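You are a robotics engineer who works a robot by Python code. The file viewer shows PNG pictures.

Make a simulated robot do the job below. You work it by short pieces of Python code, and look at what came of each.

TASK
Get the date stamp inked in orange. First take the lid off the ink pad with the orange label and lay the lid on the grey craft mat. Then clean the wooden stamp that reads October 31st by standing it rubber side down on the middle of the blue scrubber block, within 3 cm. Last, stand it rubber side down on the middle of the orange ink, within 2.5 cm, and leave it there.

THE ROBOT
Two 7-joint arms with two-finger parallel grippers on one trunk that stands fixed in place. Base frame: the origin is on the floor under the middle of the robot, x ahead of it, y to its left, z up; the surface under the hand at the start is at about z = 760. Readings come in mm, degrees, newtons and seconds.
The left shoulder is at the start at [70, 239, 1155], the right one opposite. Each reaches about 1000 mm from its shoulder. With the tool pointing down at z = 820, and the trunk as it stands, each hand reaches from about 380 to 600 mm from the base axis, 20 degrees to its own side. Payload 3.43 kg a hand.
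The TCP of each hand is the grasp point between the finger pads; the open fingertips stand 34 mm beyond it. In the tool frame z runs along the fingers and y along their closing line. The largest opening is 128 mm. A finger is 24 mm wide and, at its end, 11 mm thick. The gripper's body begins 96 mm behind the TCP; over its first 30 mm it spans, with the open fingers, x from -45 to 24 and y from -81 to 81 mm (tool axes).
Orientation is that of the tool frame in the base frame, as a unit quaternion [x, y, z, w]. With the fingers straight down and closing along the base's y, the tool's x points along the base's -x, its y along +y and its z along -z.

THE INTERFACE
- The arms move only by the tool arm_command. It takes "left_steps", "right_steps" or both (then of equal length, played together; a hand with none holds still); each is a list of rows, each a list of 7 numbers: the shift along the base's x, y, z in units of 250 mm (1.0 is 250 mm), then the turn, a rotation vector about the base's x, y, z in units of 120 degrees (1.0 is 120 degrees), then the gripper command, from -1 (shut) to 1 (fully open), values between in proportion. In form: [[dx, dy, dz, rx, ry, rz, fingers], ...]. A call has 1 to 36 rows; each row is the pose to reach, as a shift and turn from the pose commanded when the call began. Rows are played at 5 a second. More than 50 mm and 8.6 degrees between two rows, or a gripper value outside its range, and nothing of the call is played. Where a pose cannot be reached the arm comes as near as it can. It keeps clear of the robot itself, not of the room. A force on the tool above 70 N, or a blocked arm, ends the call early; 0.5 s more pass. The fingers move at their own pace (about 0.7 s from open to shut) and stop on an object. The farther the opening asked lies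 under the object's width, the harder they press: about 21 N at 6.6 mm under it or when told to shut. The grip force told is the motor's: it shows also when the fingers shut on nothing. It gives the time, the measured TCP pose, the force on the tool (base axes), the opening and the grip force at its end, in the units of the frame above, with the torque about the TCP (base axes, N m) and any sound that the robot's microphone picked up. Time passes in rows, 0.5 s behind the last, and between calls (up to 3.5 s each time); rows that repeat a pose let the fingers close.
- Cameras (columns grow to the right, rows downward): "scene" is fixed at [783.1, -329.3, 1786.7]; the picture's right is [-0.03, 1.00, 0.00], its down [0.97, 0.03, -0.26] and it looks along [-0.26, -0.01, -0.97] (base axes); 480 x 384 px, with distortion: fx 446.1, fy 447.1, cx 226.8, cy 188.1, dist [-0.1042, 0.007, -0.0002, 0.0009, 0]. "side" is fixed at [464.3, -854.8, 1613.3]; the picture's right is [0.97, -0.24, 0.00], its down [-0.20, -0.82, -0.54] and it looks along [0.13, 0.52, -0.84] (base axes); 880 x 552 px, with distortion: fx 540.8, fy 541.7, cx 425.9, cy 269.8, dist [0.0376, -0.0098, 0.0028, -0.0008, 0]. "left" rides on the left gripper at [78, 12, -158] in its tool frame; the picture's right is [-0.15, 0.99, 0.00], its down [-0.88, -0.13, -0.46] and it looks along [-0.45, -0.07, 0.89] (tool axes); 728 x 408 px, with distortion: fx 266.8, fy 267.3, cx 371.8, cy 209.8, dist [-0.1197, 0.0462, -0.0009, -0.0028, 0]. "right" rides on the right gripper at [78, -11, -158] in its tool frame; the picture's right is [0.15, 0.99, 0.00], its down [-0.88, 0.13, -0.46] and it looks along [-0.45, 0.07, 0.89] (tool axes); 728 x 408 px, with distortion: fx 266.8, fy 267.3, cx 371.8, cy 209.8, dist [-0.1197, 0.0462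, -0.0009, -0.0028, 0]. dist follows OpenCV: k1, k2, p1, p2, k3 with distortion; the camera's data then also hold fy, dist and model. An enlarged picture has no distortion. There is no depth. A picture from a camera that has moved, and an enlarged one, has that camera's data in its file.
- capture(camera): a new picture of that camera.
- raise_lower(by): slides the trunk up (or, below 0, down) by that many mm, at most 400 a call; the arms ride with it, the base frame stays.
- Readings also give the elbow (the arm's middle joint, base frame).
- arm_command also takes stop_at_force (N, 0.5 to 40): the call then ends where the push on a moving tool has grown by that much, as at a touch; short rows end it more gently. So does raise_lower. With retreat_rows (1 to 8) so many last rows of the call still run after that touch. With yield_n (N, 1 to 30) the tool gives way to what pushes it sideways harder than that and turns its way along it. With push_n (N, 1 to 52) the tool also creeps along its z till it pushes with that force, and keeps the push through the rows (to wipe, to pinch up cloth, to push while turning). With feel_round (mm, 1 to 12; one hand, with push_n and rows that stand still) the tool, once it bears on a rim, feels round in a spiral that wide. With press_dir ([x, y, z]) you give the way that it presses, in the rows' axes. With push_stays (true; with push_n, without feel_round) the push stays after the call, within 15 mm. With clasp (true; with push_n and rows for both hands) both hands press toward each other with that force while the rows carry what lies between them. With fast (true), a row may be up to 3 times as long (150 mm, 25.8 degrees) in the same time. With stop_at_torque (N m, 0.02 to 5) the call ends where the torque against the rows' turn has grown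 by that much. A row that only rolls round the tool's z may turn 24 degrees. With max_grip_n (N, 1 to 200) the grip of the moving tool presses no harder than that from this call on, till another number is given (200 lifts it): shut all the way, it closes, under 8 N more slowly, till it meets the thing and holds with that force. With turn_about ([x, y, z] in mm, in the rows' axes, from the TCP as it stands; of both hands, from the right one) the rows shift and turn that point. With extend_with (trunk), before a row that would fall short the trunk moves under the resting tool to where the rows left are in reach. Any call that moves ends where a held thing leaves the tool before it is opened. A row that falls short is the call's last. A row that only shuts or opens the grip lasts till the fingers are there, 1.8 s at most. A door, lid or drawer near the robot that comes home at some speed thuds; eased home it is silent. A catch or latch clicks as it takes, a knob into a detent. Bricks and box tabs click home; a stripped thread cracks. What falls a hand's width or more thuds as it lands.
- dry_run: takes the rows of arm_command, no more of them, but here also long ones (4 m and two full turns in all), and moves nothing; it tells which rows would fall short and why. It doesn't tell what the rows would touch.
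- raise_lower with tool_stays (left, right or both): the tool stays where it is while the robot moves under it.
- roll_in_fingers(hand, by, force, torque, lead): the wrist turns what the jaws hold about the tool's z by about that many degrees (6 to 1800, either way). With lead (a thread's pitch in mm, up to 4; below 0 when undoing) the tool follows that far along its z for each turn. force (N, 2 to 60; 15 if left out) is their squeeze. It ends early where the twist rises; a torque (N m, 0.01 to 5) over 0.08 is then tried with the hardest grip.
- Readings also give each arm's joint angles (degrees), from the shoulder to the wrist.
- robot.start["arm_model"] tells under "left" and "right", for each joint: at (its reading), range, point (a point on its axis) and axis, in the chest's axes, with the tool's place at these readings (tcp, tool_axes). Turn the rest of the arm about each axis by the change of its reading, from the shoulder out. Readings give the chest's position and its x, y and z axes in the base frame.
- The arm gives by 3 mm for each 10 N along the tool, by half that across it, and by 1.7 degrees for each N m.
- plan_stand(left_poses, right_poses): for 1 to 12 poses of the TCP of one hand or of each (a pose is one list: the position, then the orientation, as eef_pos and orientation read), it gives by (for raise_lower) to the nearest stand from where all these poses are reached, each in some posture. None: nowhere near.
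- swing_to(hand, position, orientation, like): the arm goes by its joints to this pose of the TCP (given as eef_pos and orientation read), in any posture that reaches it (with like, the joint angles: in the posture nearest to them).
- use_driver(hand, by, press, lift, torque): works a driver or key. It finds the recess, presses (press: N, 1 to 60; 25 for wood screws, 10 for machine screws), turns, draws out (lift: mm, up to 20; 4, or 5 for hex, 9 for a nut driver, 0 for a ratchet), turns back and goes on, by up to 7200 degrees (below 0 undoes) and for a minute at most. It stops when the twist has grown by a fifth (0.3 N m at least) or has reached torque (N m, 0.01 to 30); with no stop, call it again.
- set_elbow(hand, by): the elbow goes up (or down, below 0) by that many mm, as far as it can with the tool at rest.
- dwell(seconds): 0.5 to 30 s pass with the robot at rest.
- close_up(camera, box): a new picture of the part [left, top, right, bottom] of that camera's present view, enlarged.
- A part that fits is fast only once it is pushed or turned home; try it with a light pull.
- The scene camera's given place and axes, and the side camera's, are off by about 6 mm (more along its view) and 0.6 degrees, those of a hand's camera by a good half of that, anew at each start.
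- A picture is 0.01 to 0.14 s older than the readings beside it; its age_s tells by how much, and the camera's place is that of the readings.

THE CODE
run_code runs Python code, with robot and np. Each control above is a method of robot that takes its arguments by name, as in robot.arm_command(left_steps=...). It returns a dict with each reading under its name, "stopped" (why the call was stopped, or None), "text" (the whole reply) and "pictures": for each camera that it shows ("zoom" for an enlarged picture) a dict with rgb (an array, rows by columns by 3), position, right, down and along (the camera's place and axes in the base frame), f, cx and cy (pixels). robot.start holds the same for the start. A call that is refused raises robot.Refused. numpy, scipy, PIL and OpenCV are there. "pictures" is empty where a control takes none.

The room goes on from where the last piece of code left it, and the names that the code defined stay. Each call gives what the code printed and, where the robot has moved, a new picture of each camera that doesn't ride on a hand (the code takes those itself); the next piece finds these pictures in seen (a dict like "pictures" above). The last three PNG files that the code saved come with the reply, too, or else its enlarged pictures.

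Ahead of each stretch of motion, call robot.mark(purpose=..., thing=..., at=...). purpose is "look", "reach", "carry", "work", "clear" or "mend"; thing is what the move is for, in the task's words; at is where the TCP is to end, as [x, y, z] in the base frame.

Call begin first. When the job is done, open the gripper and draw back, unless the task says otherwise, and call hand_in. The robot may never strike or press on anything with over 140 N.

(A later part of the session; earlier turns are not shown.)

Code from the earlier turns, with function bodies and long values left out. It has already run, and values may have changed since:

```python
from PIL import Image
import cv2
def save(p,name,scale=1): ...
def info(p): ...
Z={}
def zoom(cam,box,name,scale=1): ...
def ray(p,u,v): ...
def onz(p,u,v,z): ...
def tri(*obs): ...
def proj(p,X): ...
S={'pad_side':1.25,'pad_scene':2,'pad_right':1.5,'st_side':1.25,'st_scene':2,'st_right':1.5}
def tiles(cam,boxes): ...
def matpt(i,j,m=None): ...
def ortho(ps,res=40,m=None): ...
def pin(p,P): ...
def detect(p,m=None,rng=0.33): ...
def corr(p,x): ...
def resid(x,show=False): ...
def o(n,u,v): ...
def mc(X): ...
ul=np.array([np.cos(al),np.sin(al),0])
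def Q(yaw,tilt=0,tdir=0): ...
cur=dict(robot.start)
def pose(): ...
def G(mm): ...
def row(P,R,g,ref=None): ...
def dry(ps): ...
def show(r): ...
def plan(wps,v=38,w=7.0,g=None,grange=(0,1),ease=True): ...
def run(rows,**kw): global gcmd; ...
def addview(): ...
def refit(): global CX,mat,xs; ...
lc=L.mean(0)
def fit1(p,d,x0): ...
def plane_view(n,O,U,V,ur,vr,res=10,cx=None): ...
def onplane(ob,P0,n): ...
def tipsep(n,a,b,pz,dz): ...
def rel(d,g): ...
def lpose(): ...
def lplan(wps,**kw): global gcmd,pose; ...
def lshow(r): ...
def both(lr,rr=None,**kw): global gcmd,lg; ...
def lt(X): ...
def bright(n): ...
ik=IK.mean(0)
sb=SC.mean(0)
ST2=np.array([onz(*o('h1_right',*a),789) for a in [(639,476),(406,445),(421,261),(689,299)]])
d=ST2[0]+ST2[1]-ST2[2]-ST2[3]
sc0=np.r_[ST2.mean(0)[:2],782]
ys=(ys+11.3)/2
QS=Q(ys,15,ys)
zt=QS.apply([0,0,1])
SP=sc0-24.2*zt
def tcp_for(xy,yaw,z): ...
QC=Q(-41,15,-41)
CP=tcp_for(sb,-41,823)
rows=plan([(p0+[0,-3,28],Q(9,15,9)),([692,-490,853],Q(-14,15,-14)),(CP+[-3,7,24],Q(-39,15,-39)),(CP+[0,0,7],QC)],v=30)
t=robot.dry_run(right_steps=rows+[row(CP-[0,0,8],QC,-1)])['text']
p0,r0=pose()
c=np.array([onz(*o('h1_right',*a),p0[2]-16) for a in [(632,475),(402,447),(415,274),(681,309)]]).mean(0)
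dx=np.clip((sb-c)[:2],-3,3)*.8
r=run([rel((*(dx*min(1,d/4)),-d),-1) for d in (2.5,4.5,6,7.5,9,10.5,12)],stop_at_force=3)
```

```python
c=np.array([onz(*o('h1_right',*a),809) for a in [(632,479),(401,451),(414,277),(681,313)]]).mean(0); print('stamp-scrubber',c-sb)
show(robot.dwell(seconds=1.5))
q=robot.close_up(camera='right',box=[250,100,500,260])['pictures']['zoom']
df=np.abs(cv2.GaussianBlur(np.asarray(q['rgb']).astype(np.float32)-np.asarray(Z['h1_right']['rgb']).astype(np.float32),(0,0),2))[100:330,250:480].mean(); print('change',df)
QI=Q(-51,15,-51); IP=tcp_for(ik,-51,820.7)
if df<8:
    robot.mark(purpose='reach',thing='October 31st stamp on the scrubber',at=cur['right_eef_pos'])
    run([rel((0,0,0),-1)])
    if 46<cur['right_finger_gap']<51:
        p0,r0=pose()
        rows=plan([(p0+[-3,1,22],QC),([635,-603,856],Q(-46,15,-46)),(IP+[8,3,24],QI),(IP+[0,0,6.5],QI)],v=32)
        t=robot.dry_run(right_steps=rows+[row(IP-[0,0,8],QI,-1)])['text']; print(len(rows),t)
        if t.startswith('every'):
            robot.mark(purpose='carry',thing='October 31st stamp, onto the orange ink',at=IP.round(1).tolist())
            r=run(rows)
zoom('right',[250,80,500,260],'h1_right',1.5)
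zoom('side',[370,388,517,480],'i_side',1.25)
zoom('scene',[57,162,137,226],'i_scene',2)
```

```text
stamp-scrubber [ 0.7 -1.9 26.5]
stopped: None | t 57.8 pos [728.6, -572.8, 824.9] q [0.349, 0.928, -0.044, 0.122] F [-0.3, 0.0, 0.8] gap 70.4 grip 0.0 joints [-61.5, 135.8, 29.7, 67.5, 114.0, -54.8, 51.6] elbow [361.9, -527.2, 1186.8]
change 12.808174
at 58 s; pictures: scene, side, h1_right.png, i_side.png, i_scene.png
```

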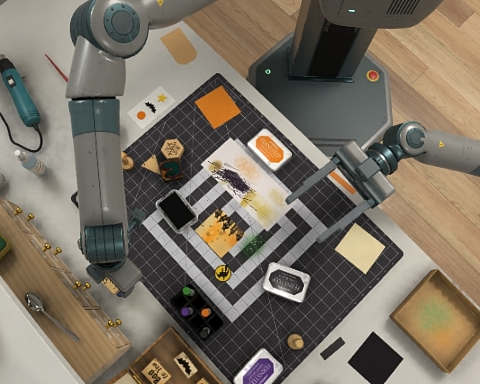

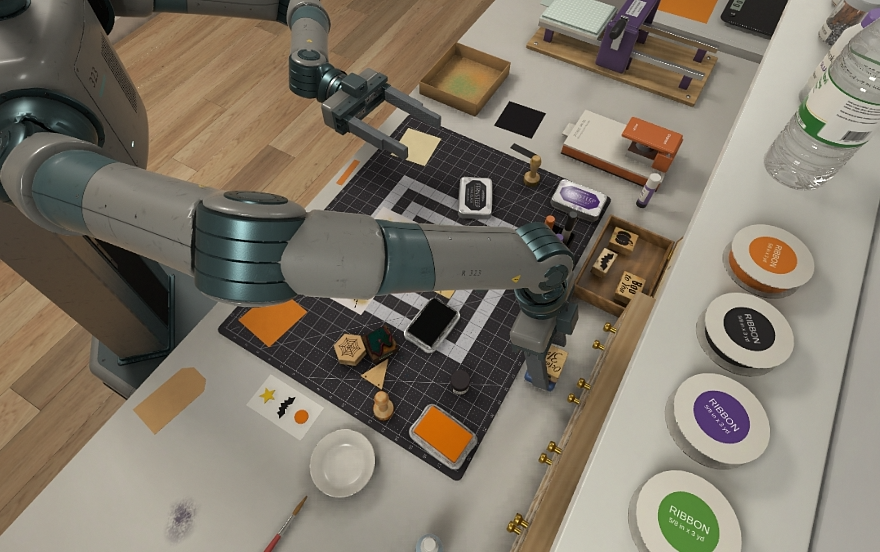

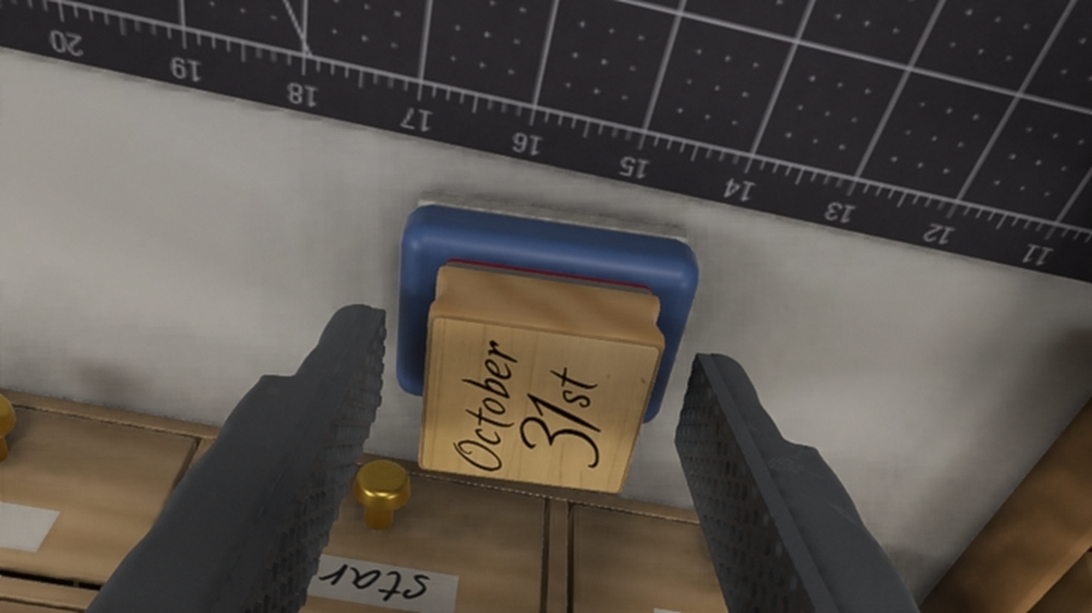

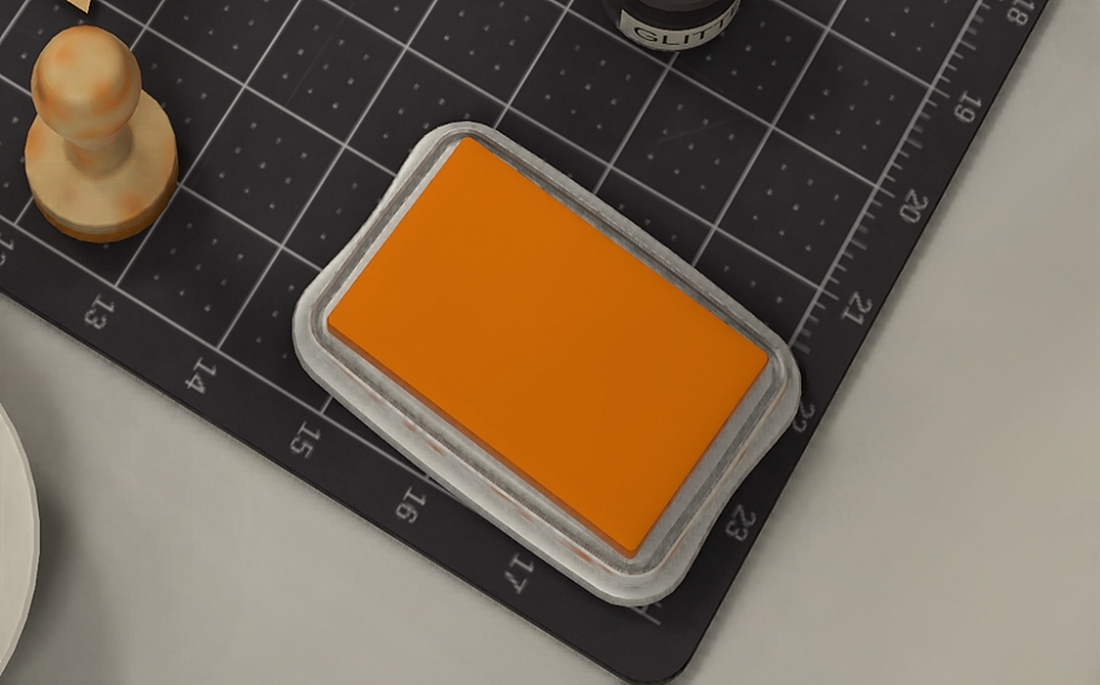

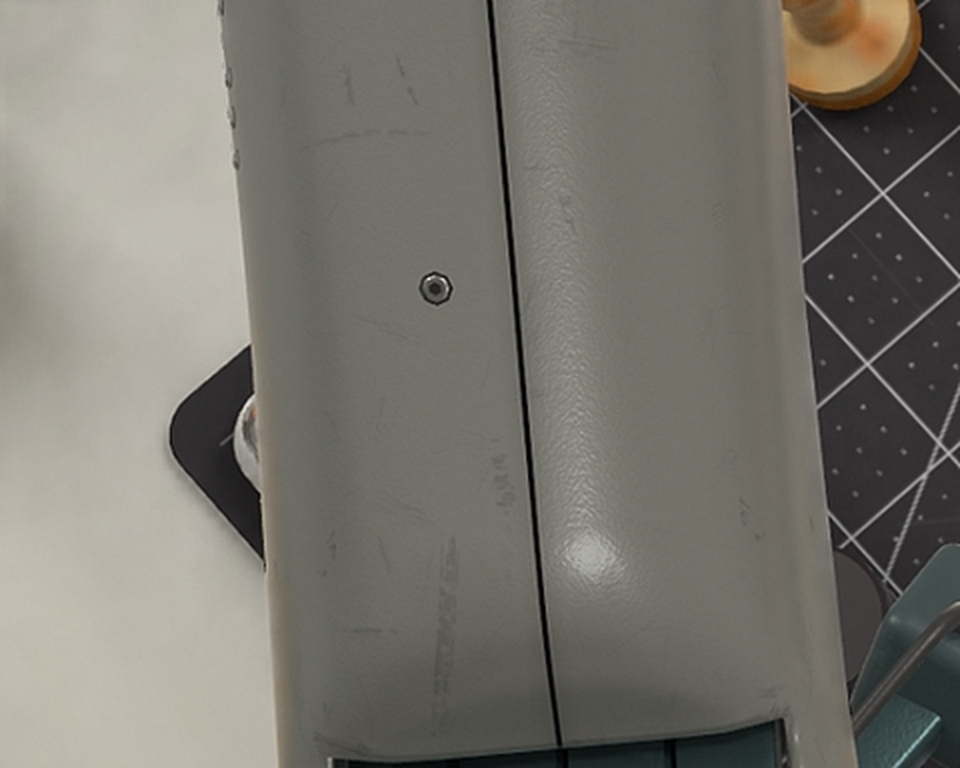

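```python
robot.mark(purpose='reach',thing='October 31st stamp on the scrubber',at=cur['right_eef_pos'])
run([rel((0,0,0),-1)])
if 46<cur['right_finger_gap']<51:
    p0,r0=pose(); IP=tcp_for(ik+[-.6,.8,0],-51,820.5)
    rows=plan([(p0+[-3,1,22],QC),([635,-603,856],Q(-46,15,-46)),(IP+[8,3,24],QI),(IP+[0,0,6.5],QI)],v=32)
    t=robot.dry_run(right_steps=rows+[row(IP-[0,0,8],QI,-1)])['text']; print(len(rows),t)
    if t.startswith('every'):
        robot.mark(purpose='carry',thing='October 31st stamp, onto the orange ink',at=IP.round(1).tolist())
        r=run(rows)
zoom('right',[250,80,500,260],'h1_right',1.5)
zoom('side',[370,388,517,480],'i_side',1.25)
zoom('scene',[57,162,137,226],'i_scene',2)
```

```text
stopped: None | t 59.4 pos [727.4, -573.8, 828.1] q [0.347, 0.929, -0.046, 0.121] F [-0.7, 0.4, 0.6] gap 48.4 grip 12.3 joints [-61.4, 135.8, 29.7, 67.5, 113.9, -55.0, 51.6] elbow [363.2, -526.1, 1182.3]
10 every row is in reach
stopped: None | t 62.0 pos [537.7, -634.6, 825.2] q [0.426, 0.895, -0.055, 0.119] F [-1.0, 0.2, -0.5] gap 48.4 grip 12.1 joints [-30.2, 114.9, 7.8, 99.7, 92.7, -57.7, 72.7] elbow [189.4, -623.6, 1198.5]
at 62 s; pictures: scene, side, h1_right.png, i_side.png, i_scene.png
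```

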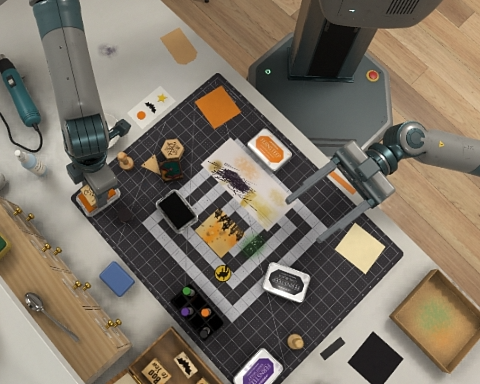

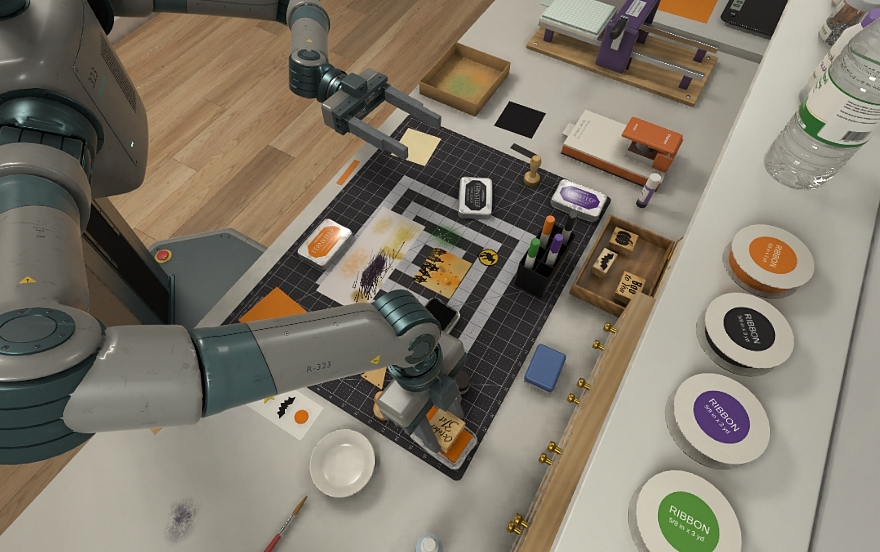

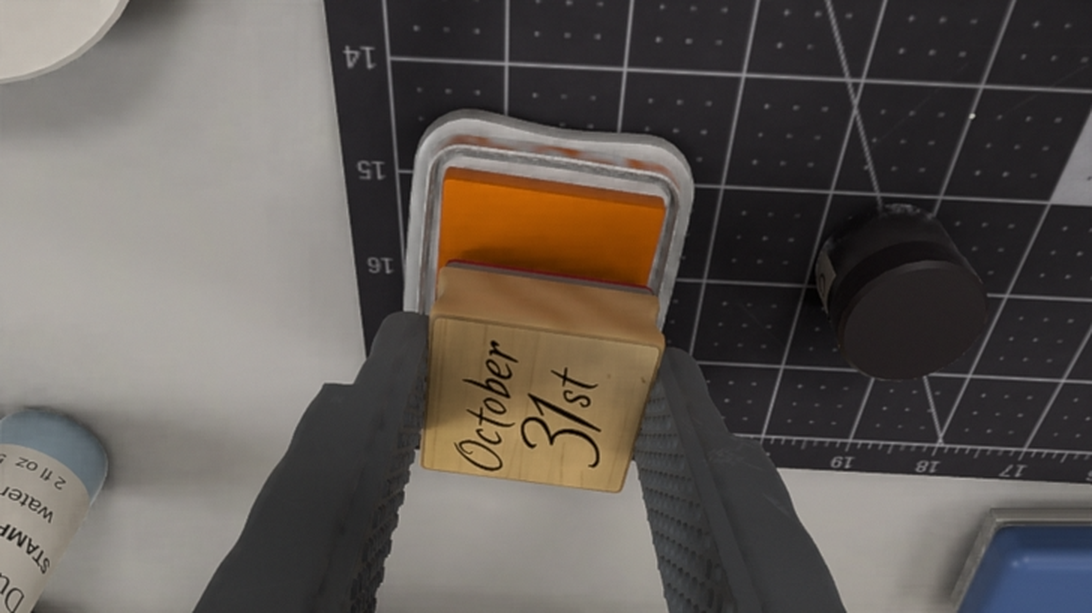

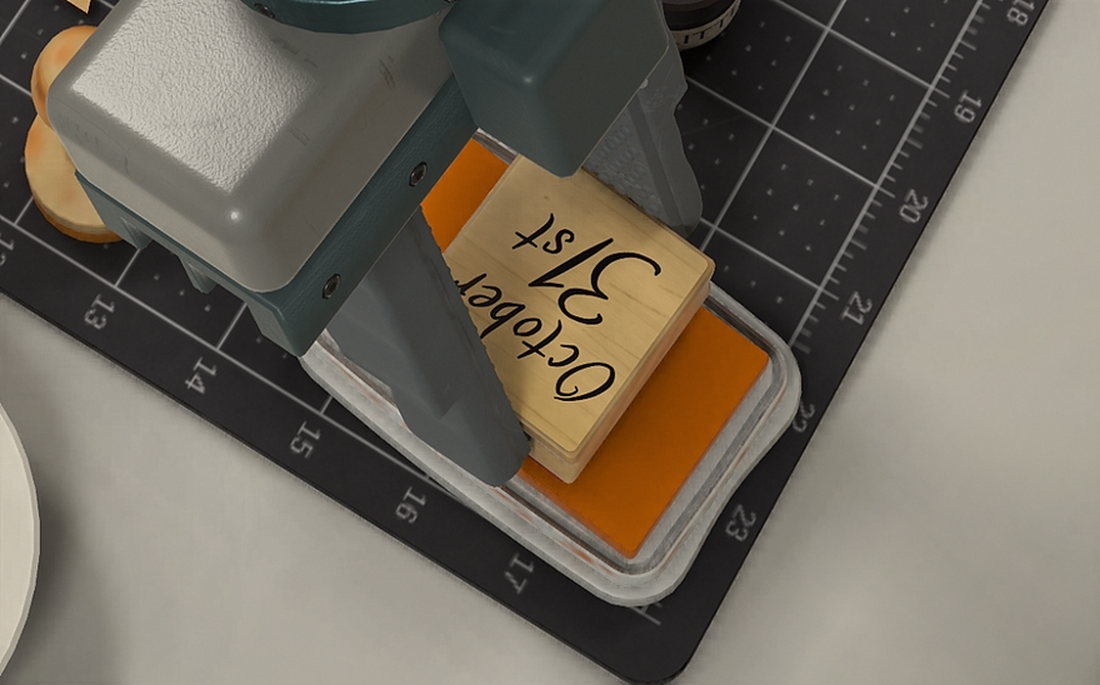

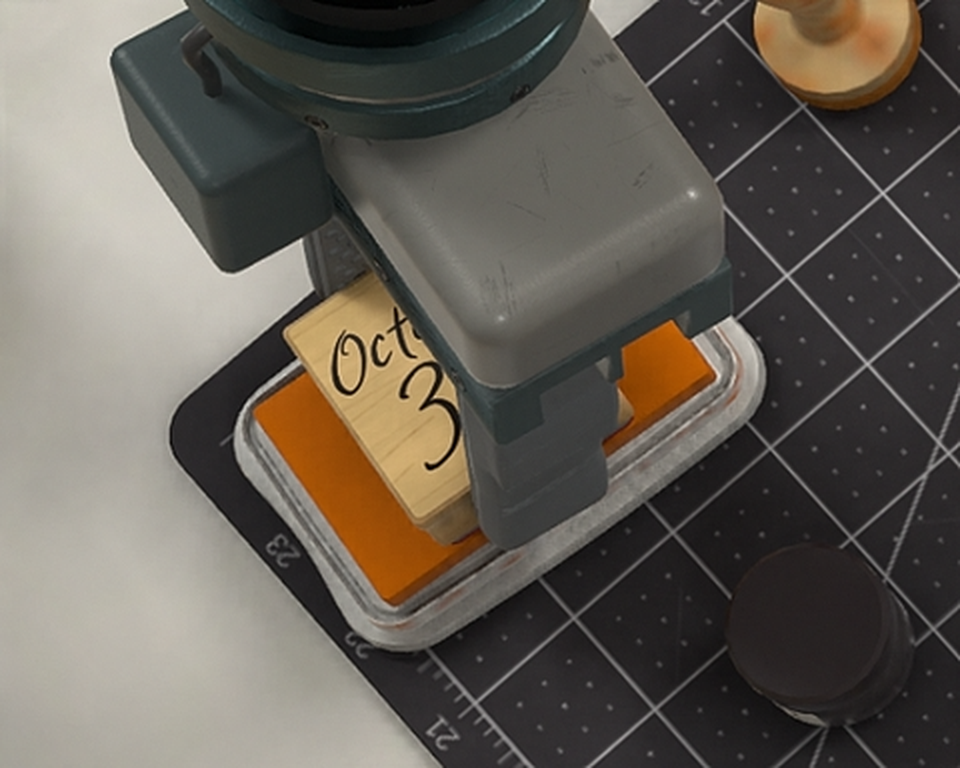

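```python
A=tri(o('i_side',573,455),o('i_scene',281,330))[0]; B=tri(o('i_side',716,264),o('i_scene',416,527))[0]
c=(A+B)/2-22.3*ul; print(A,B,c,ik)
dx=np.clip((ik-c)[:2],-3,3)
r=run([rel((*(dx*min(1,d/2)),-d),-1) for d in (2,3.5,5,6.5,8,9.5,11)],stop_at_force=3)
if r['stopped']:
    p0,r0=pose(); zt=QI.apply([0,0,1]); E=p0-150*zt
    robot.mark(purpose='clear',thing='October 31st stamp, left on the orange ink',at=E.round(1).tolist())
    gcmd=G(72)
    rows=[rel((0,0,0),G(72))]+plan([(E,QI)],v=36,g=G(100),grange=(.2,.9))
    run(rows)
save(robot.capture(camera='right')['pictures']['right'],'h1.png',1.4)
zoom('side',[370,388,517,480],'i_side',1.25)
zoom('scene',[57,162,137,226],'i_scene',2)
```

```text
[ 537.9 -672.6  811.3] [ 575.5 -643.   809.2] [ 542.6 -640.5  810.3] [ 541.8 -641.7  781.4]
stopped: stopped in row 4 (right hand): the force on the tool changed by as much as was asked; the commanded pose now lies on the row's line, as far along as the tool got | t 63.4 pos [536.7, -636.3, 821.6] q [0.426, 0.895, -0.055, 0.119] F [0.7, -0.6, 1.6] gap 48.4 grip 12.4 joints [-30.4, 114.6, 7.7, 99.7, 92.4, -57.4, 72.7] elbow [187.5, -629.5, 1197.3]
stopped: None | t 65.8 pos [513.3, -605.5, 968.2] q [0.426, 0.895, -0.056, 0.117] F [0.0, -0.5, 0.3] gap 100.6 grip 0.0 joints [-11.0, 118.2, 6.6, 103.3, 101.7, -72.9, 69.6] elbow [138.6, -613.6, 1249.5]
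at 66 s; pictures: scene, side, h1.png, i_side.png, i_scene.png
```

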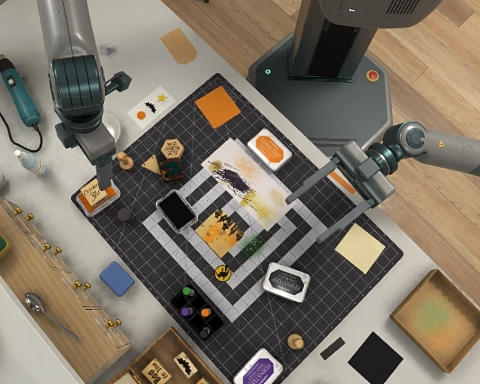

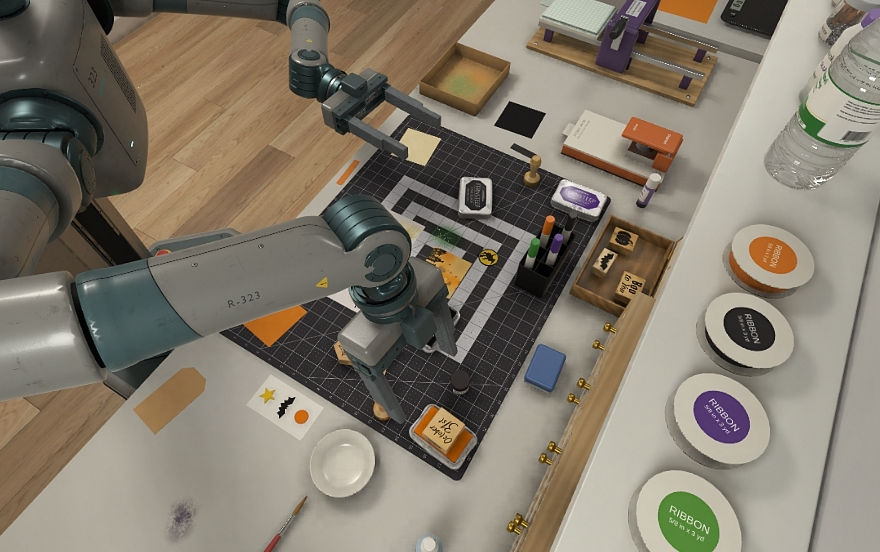

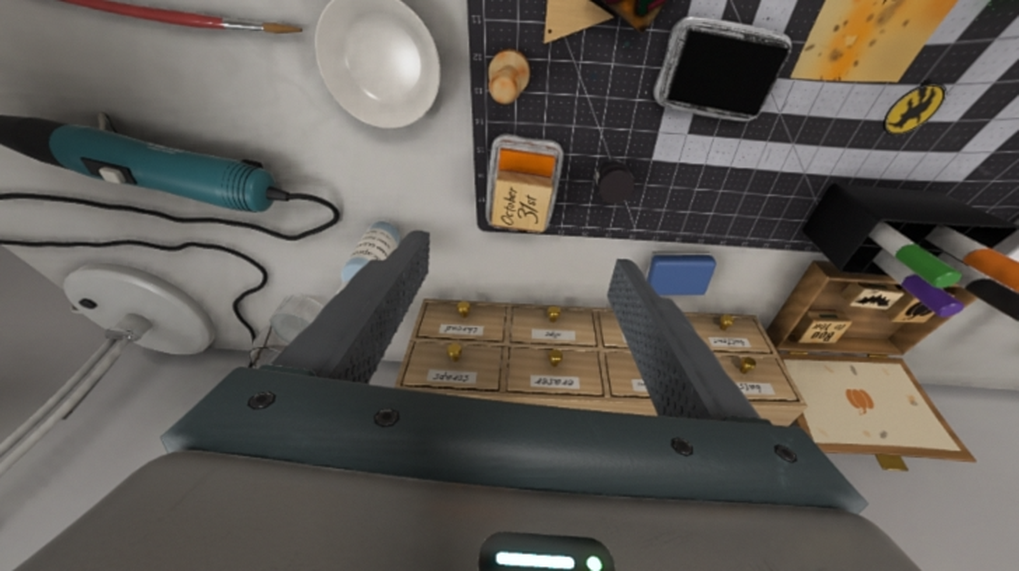

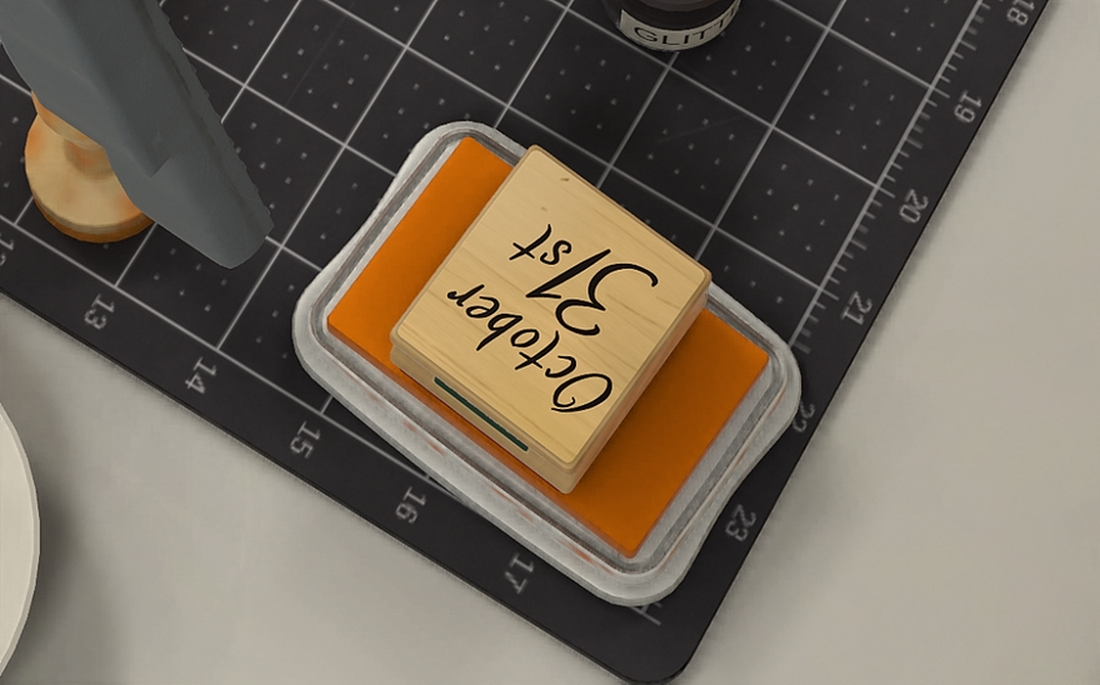

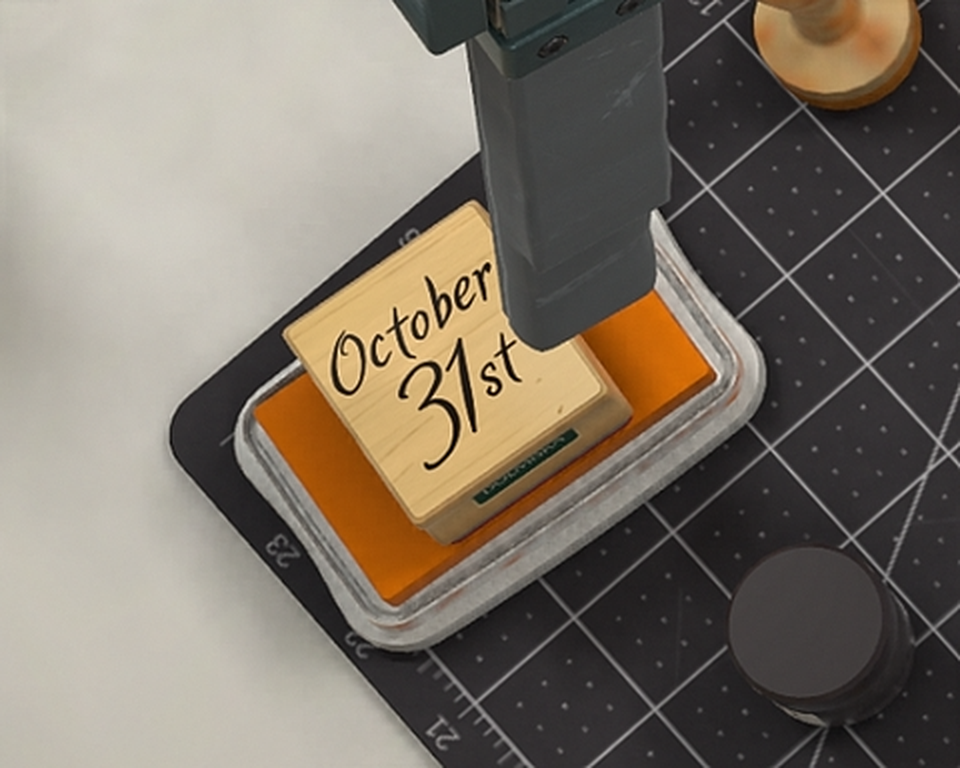

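```python
C=np.array([tri(o('i_side',*a),o('i_scene',*b))[0] for a,b in zip([(571,467),(714,274),(534,143),(391,333)],[(281,331),(416,527),(607,389),(474,198)])]); print(C,C.mean(0)-ik,'pad shift',ik-lc)
zoom('scene',[225,112,315,184],'lid_scene',1.8)
a=np.asarray(robot.start['pictures']['scene']['rgb']).astype(np.uint8); b=np.asarray(robot.capture(camera='scene')['pictures']['scene']['rgb']).astype(np.uint8)
Image.fromarray(np.hstack([a,b])).resize((1728,691),Image.LANCZOS).save('cmp.png')
```

```text
[[ 537.2 -673.9  807.8]
 [ 574.9 -644.   806.2]
 [ 546.7 -609.7  807.1]
 [ 509.2 -639.8  806.6]] [ 0.2 -0.1 25.5] pad shift [ 1.2  0.1 -3.5]
at 66 s; pictures: lid_scene.png, cmp.png
```

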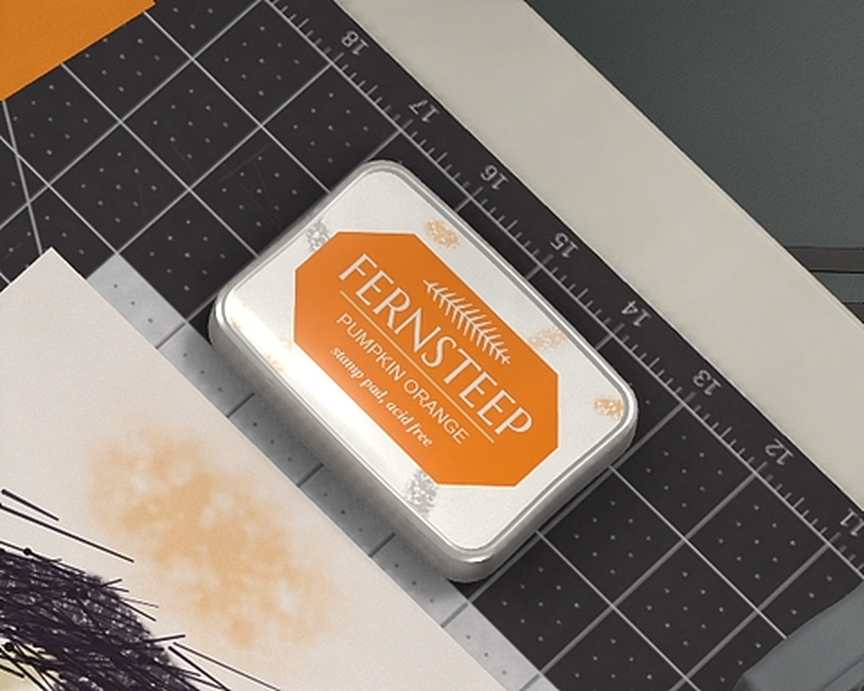

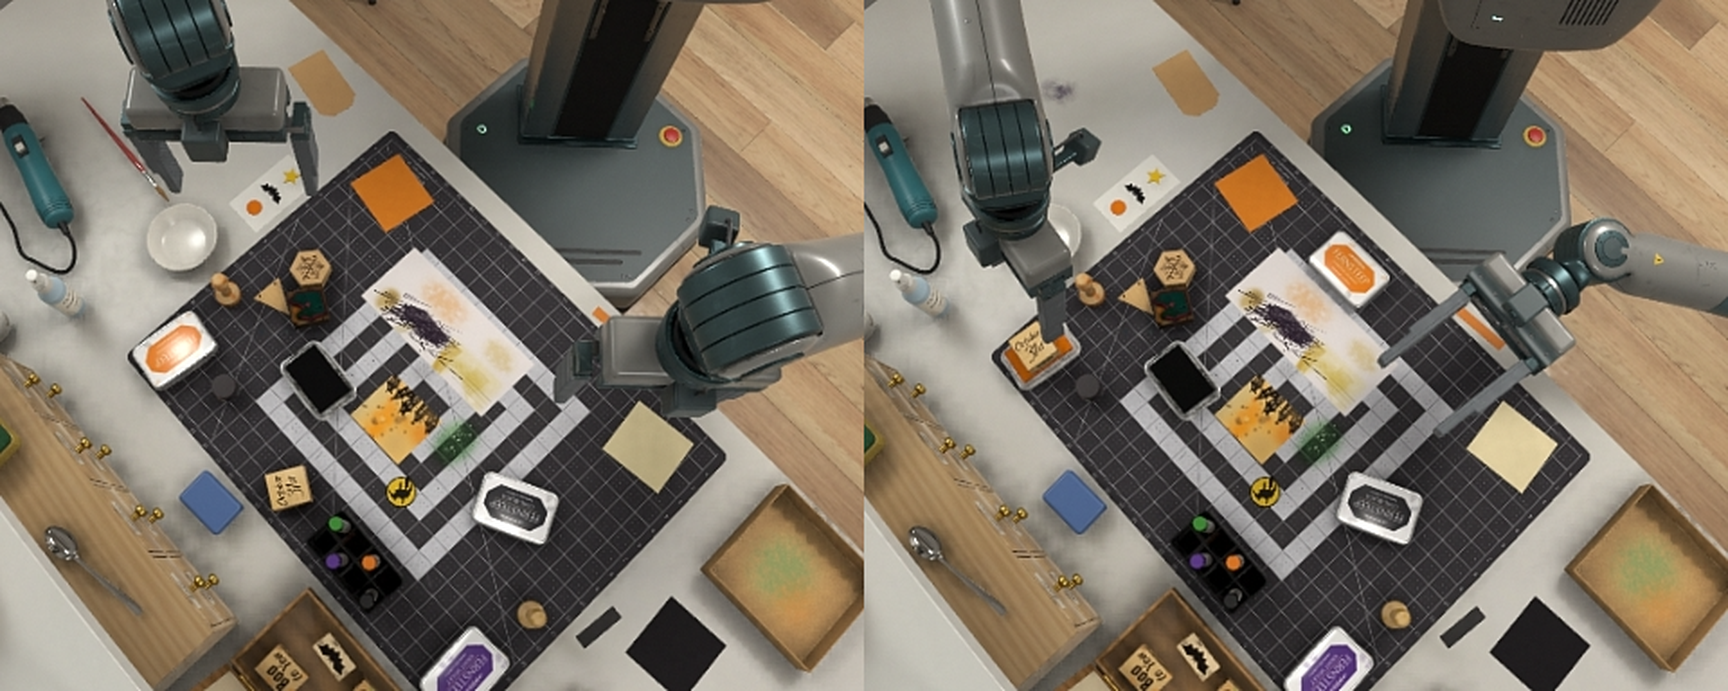

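Request:
hand_in()

```text
Handed in.
```

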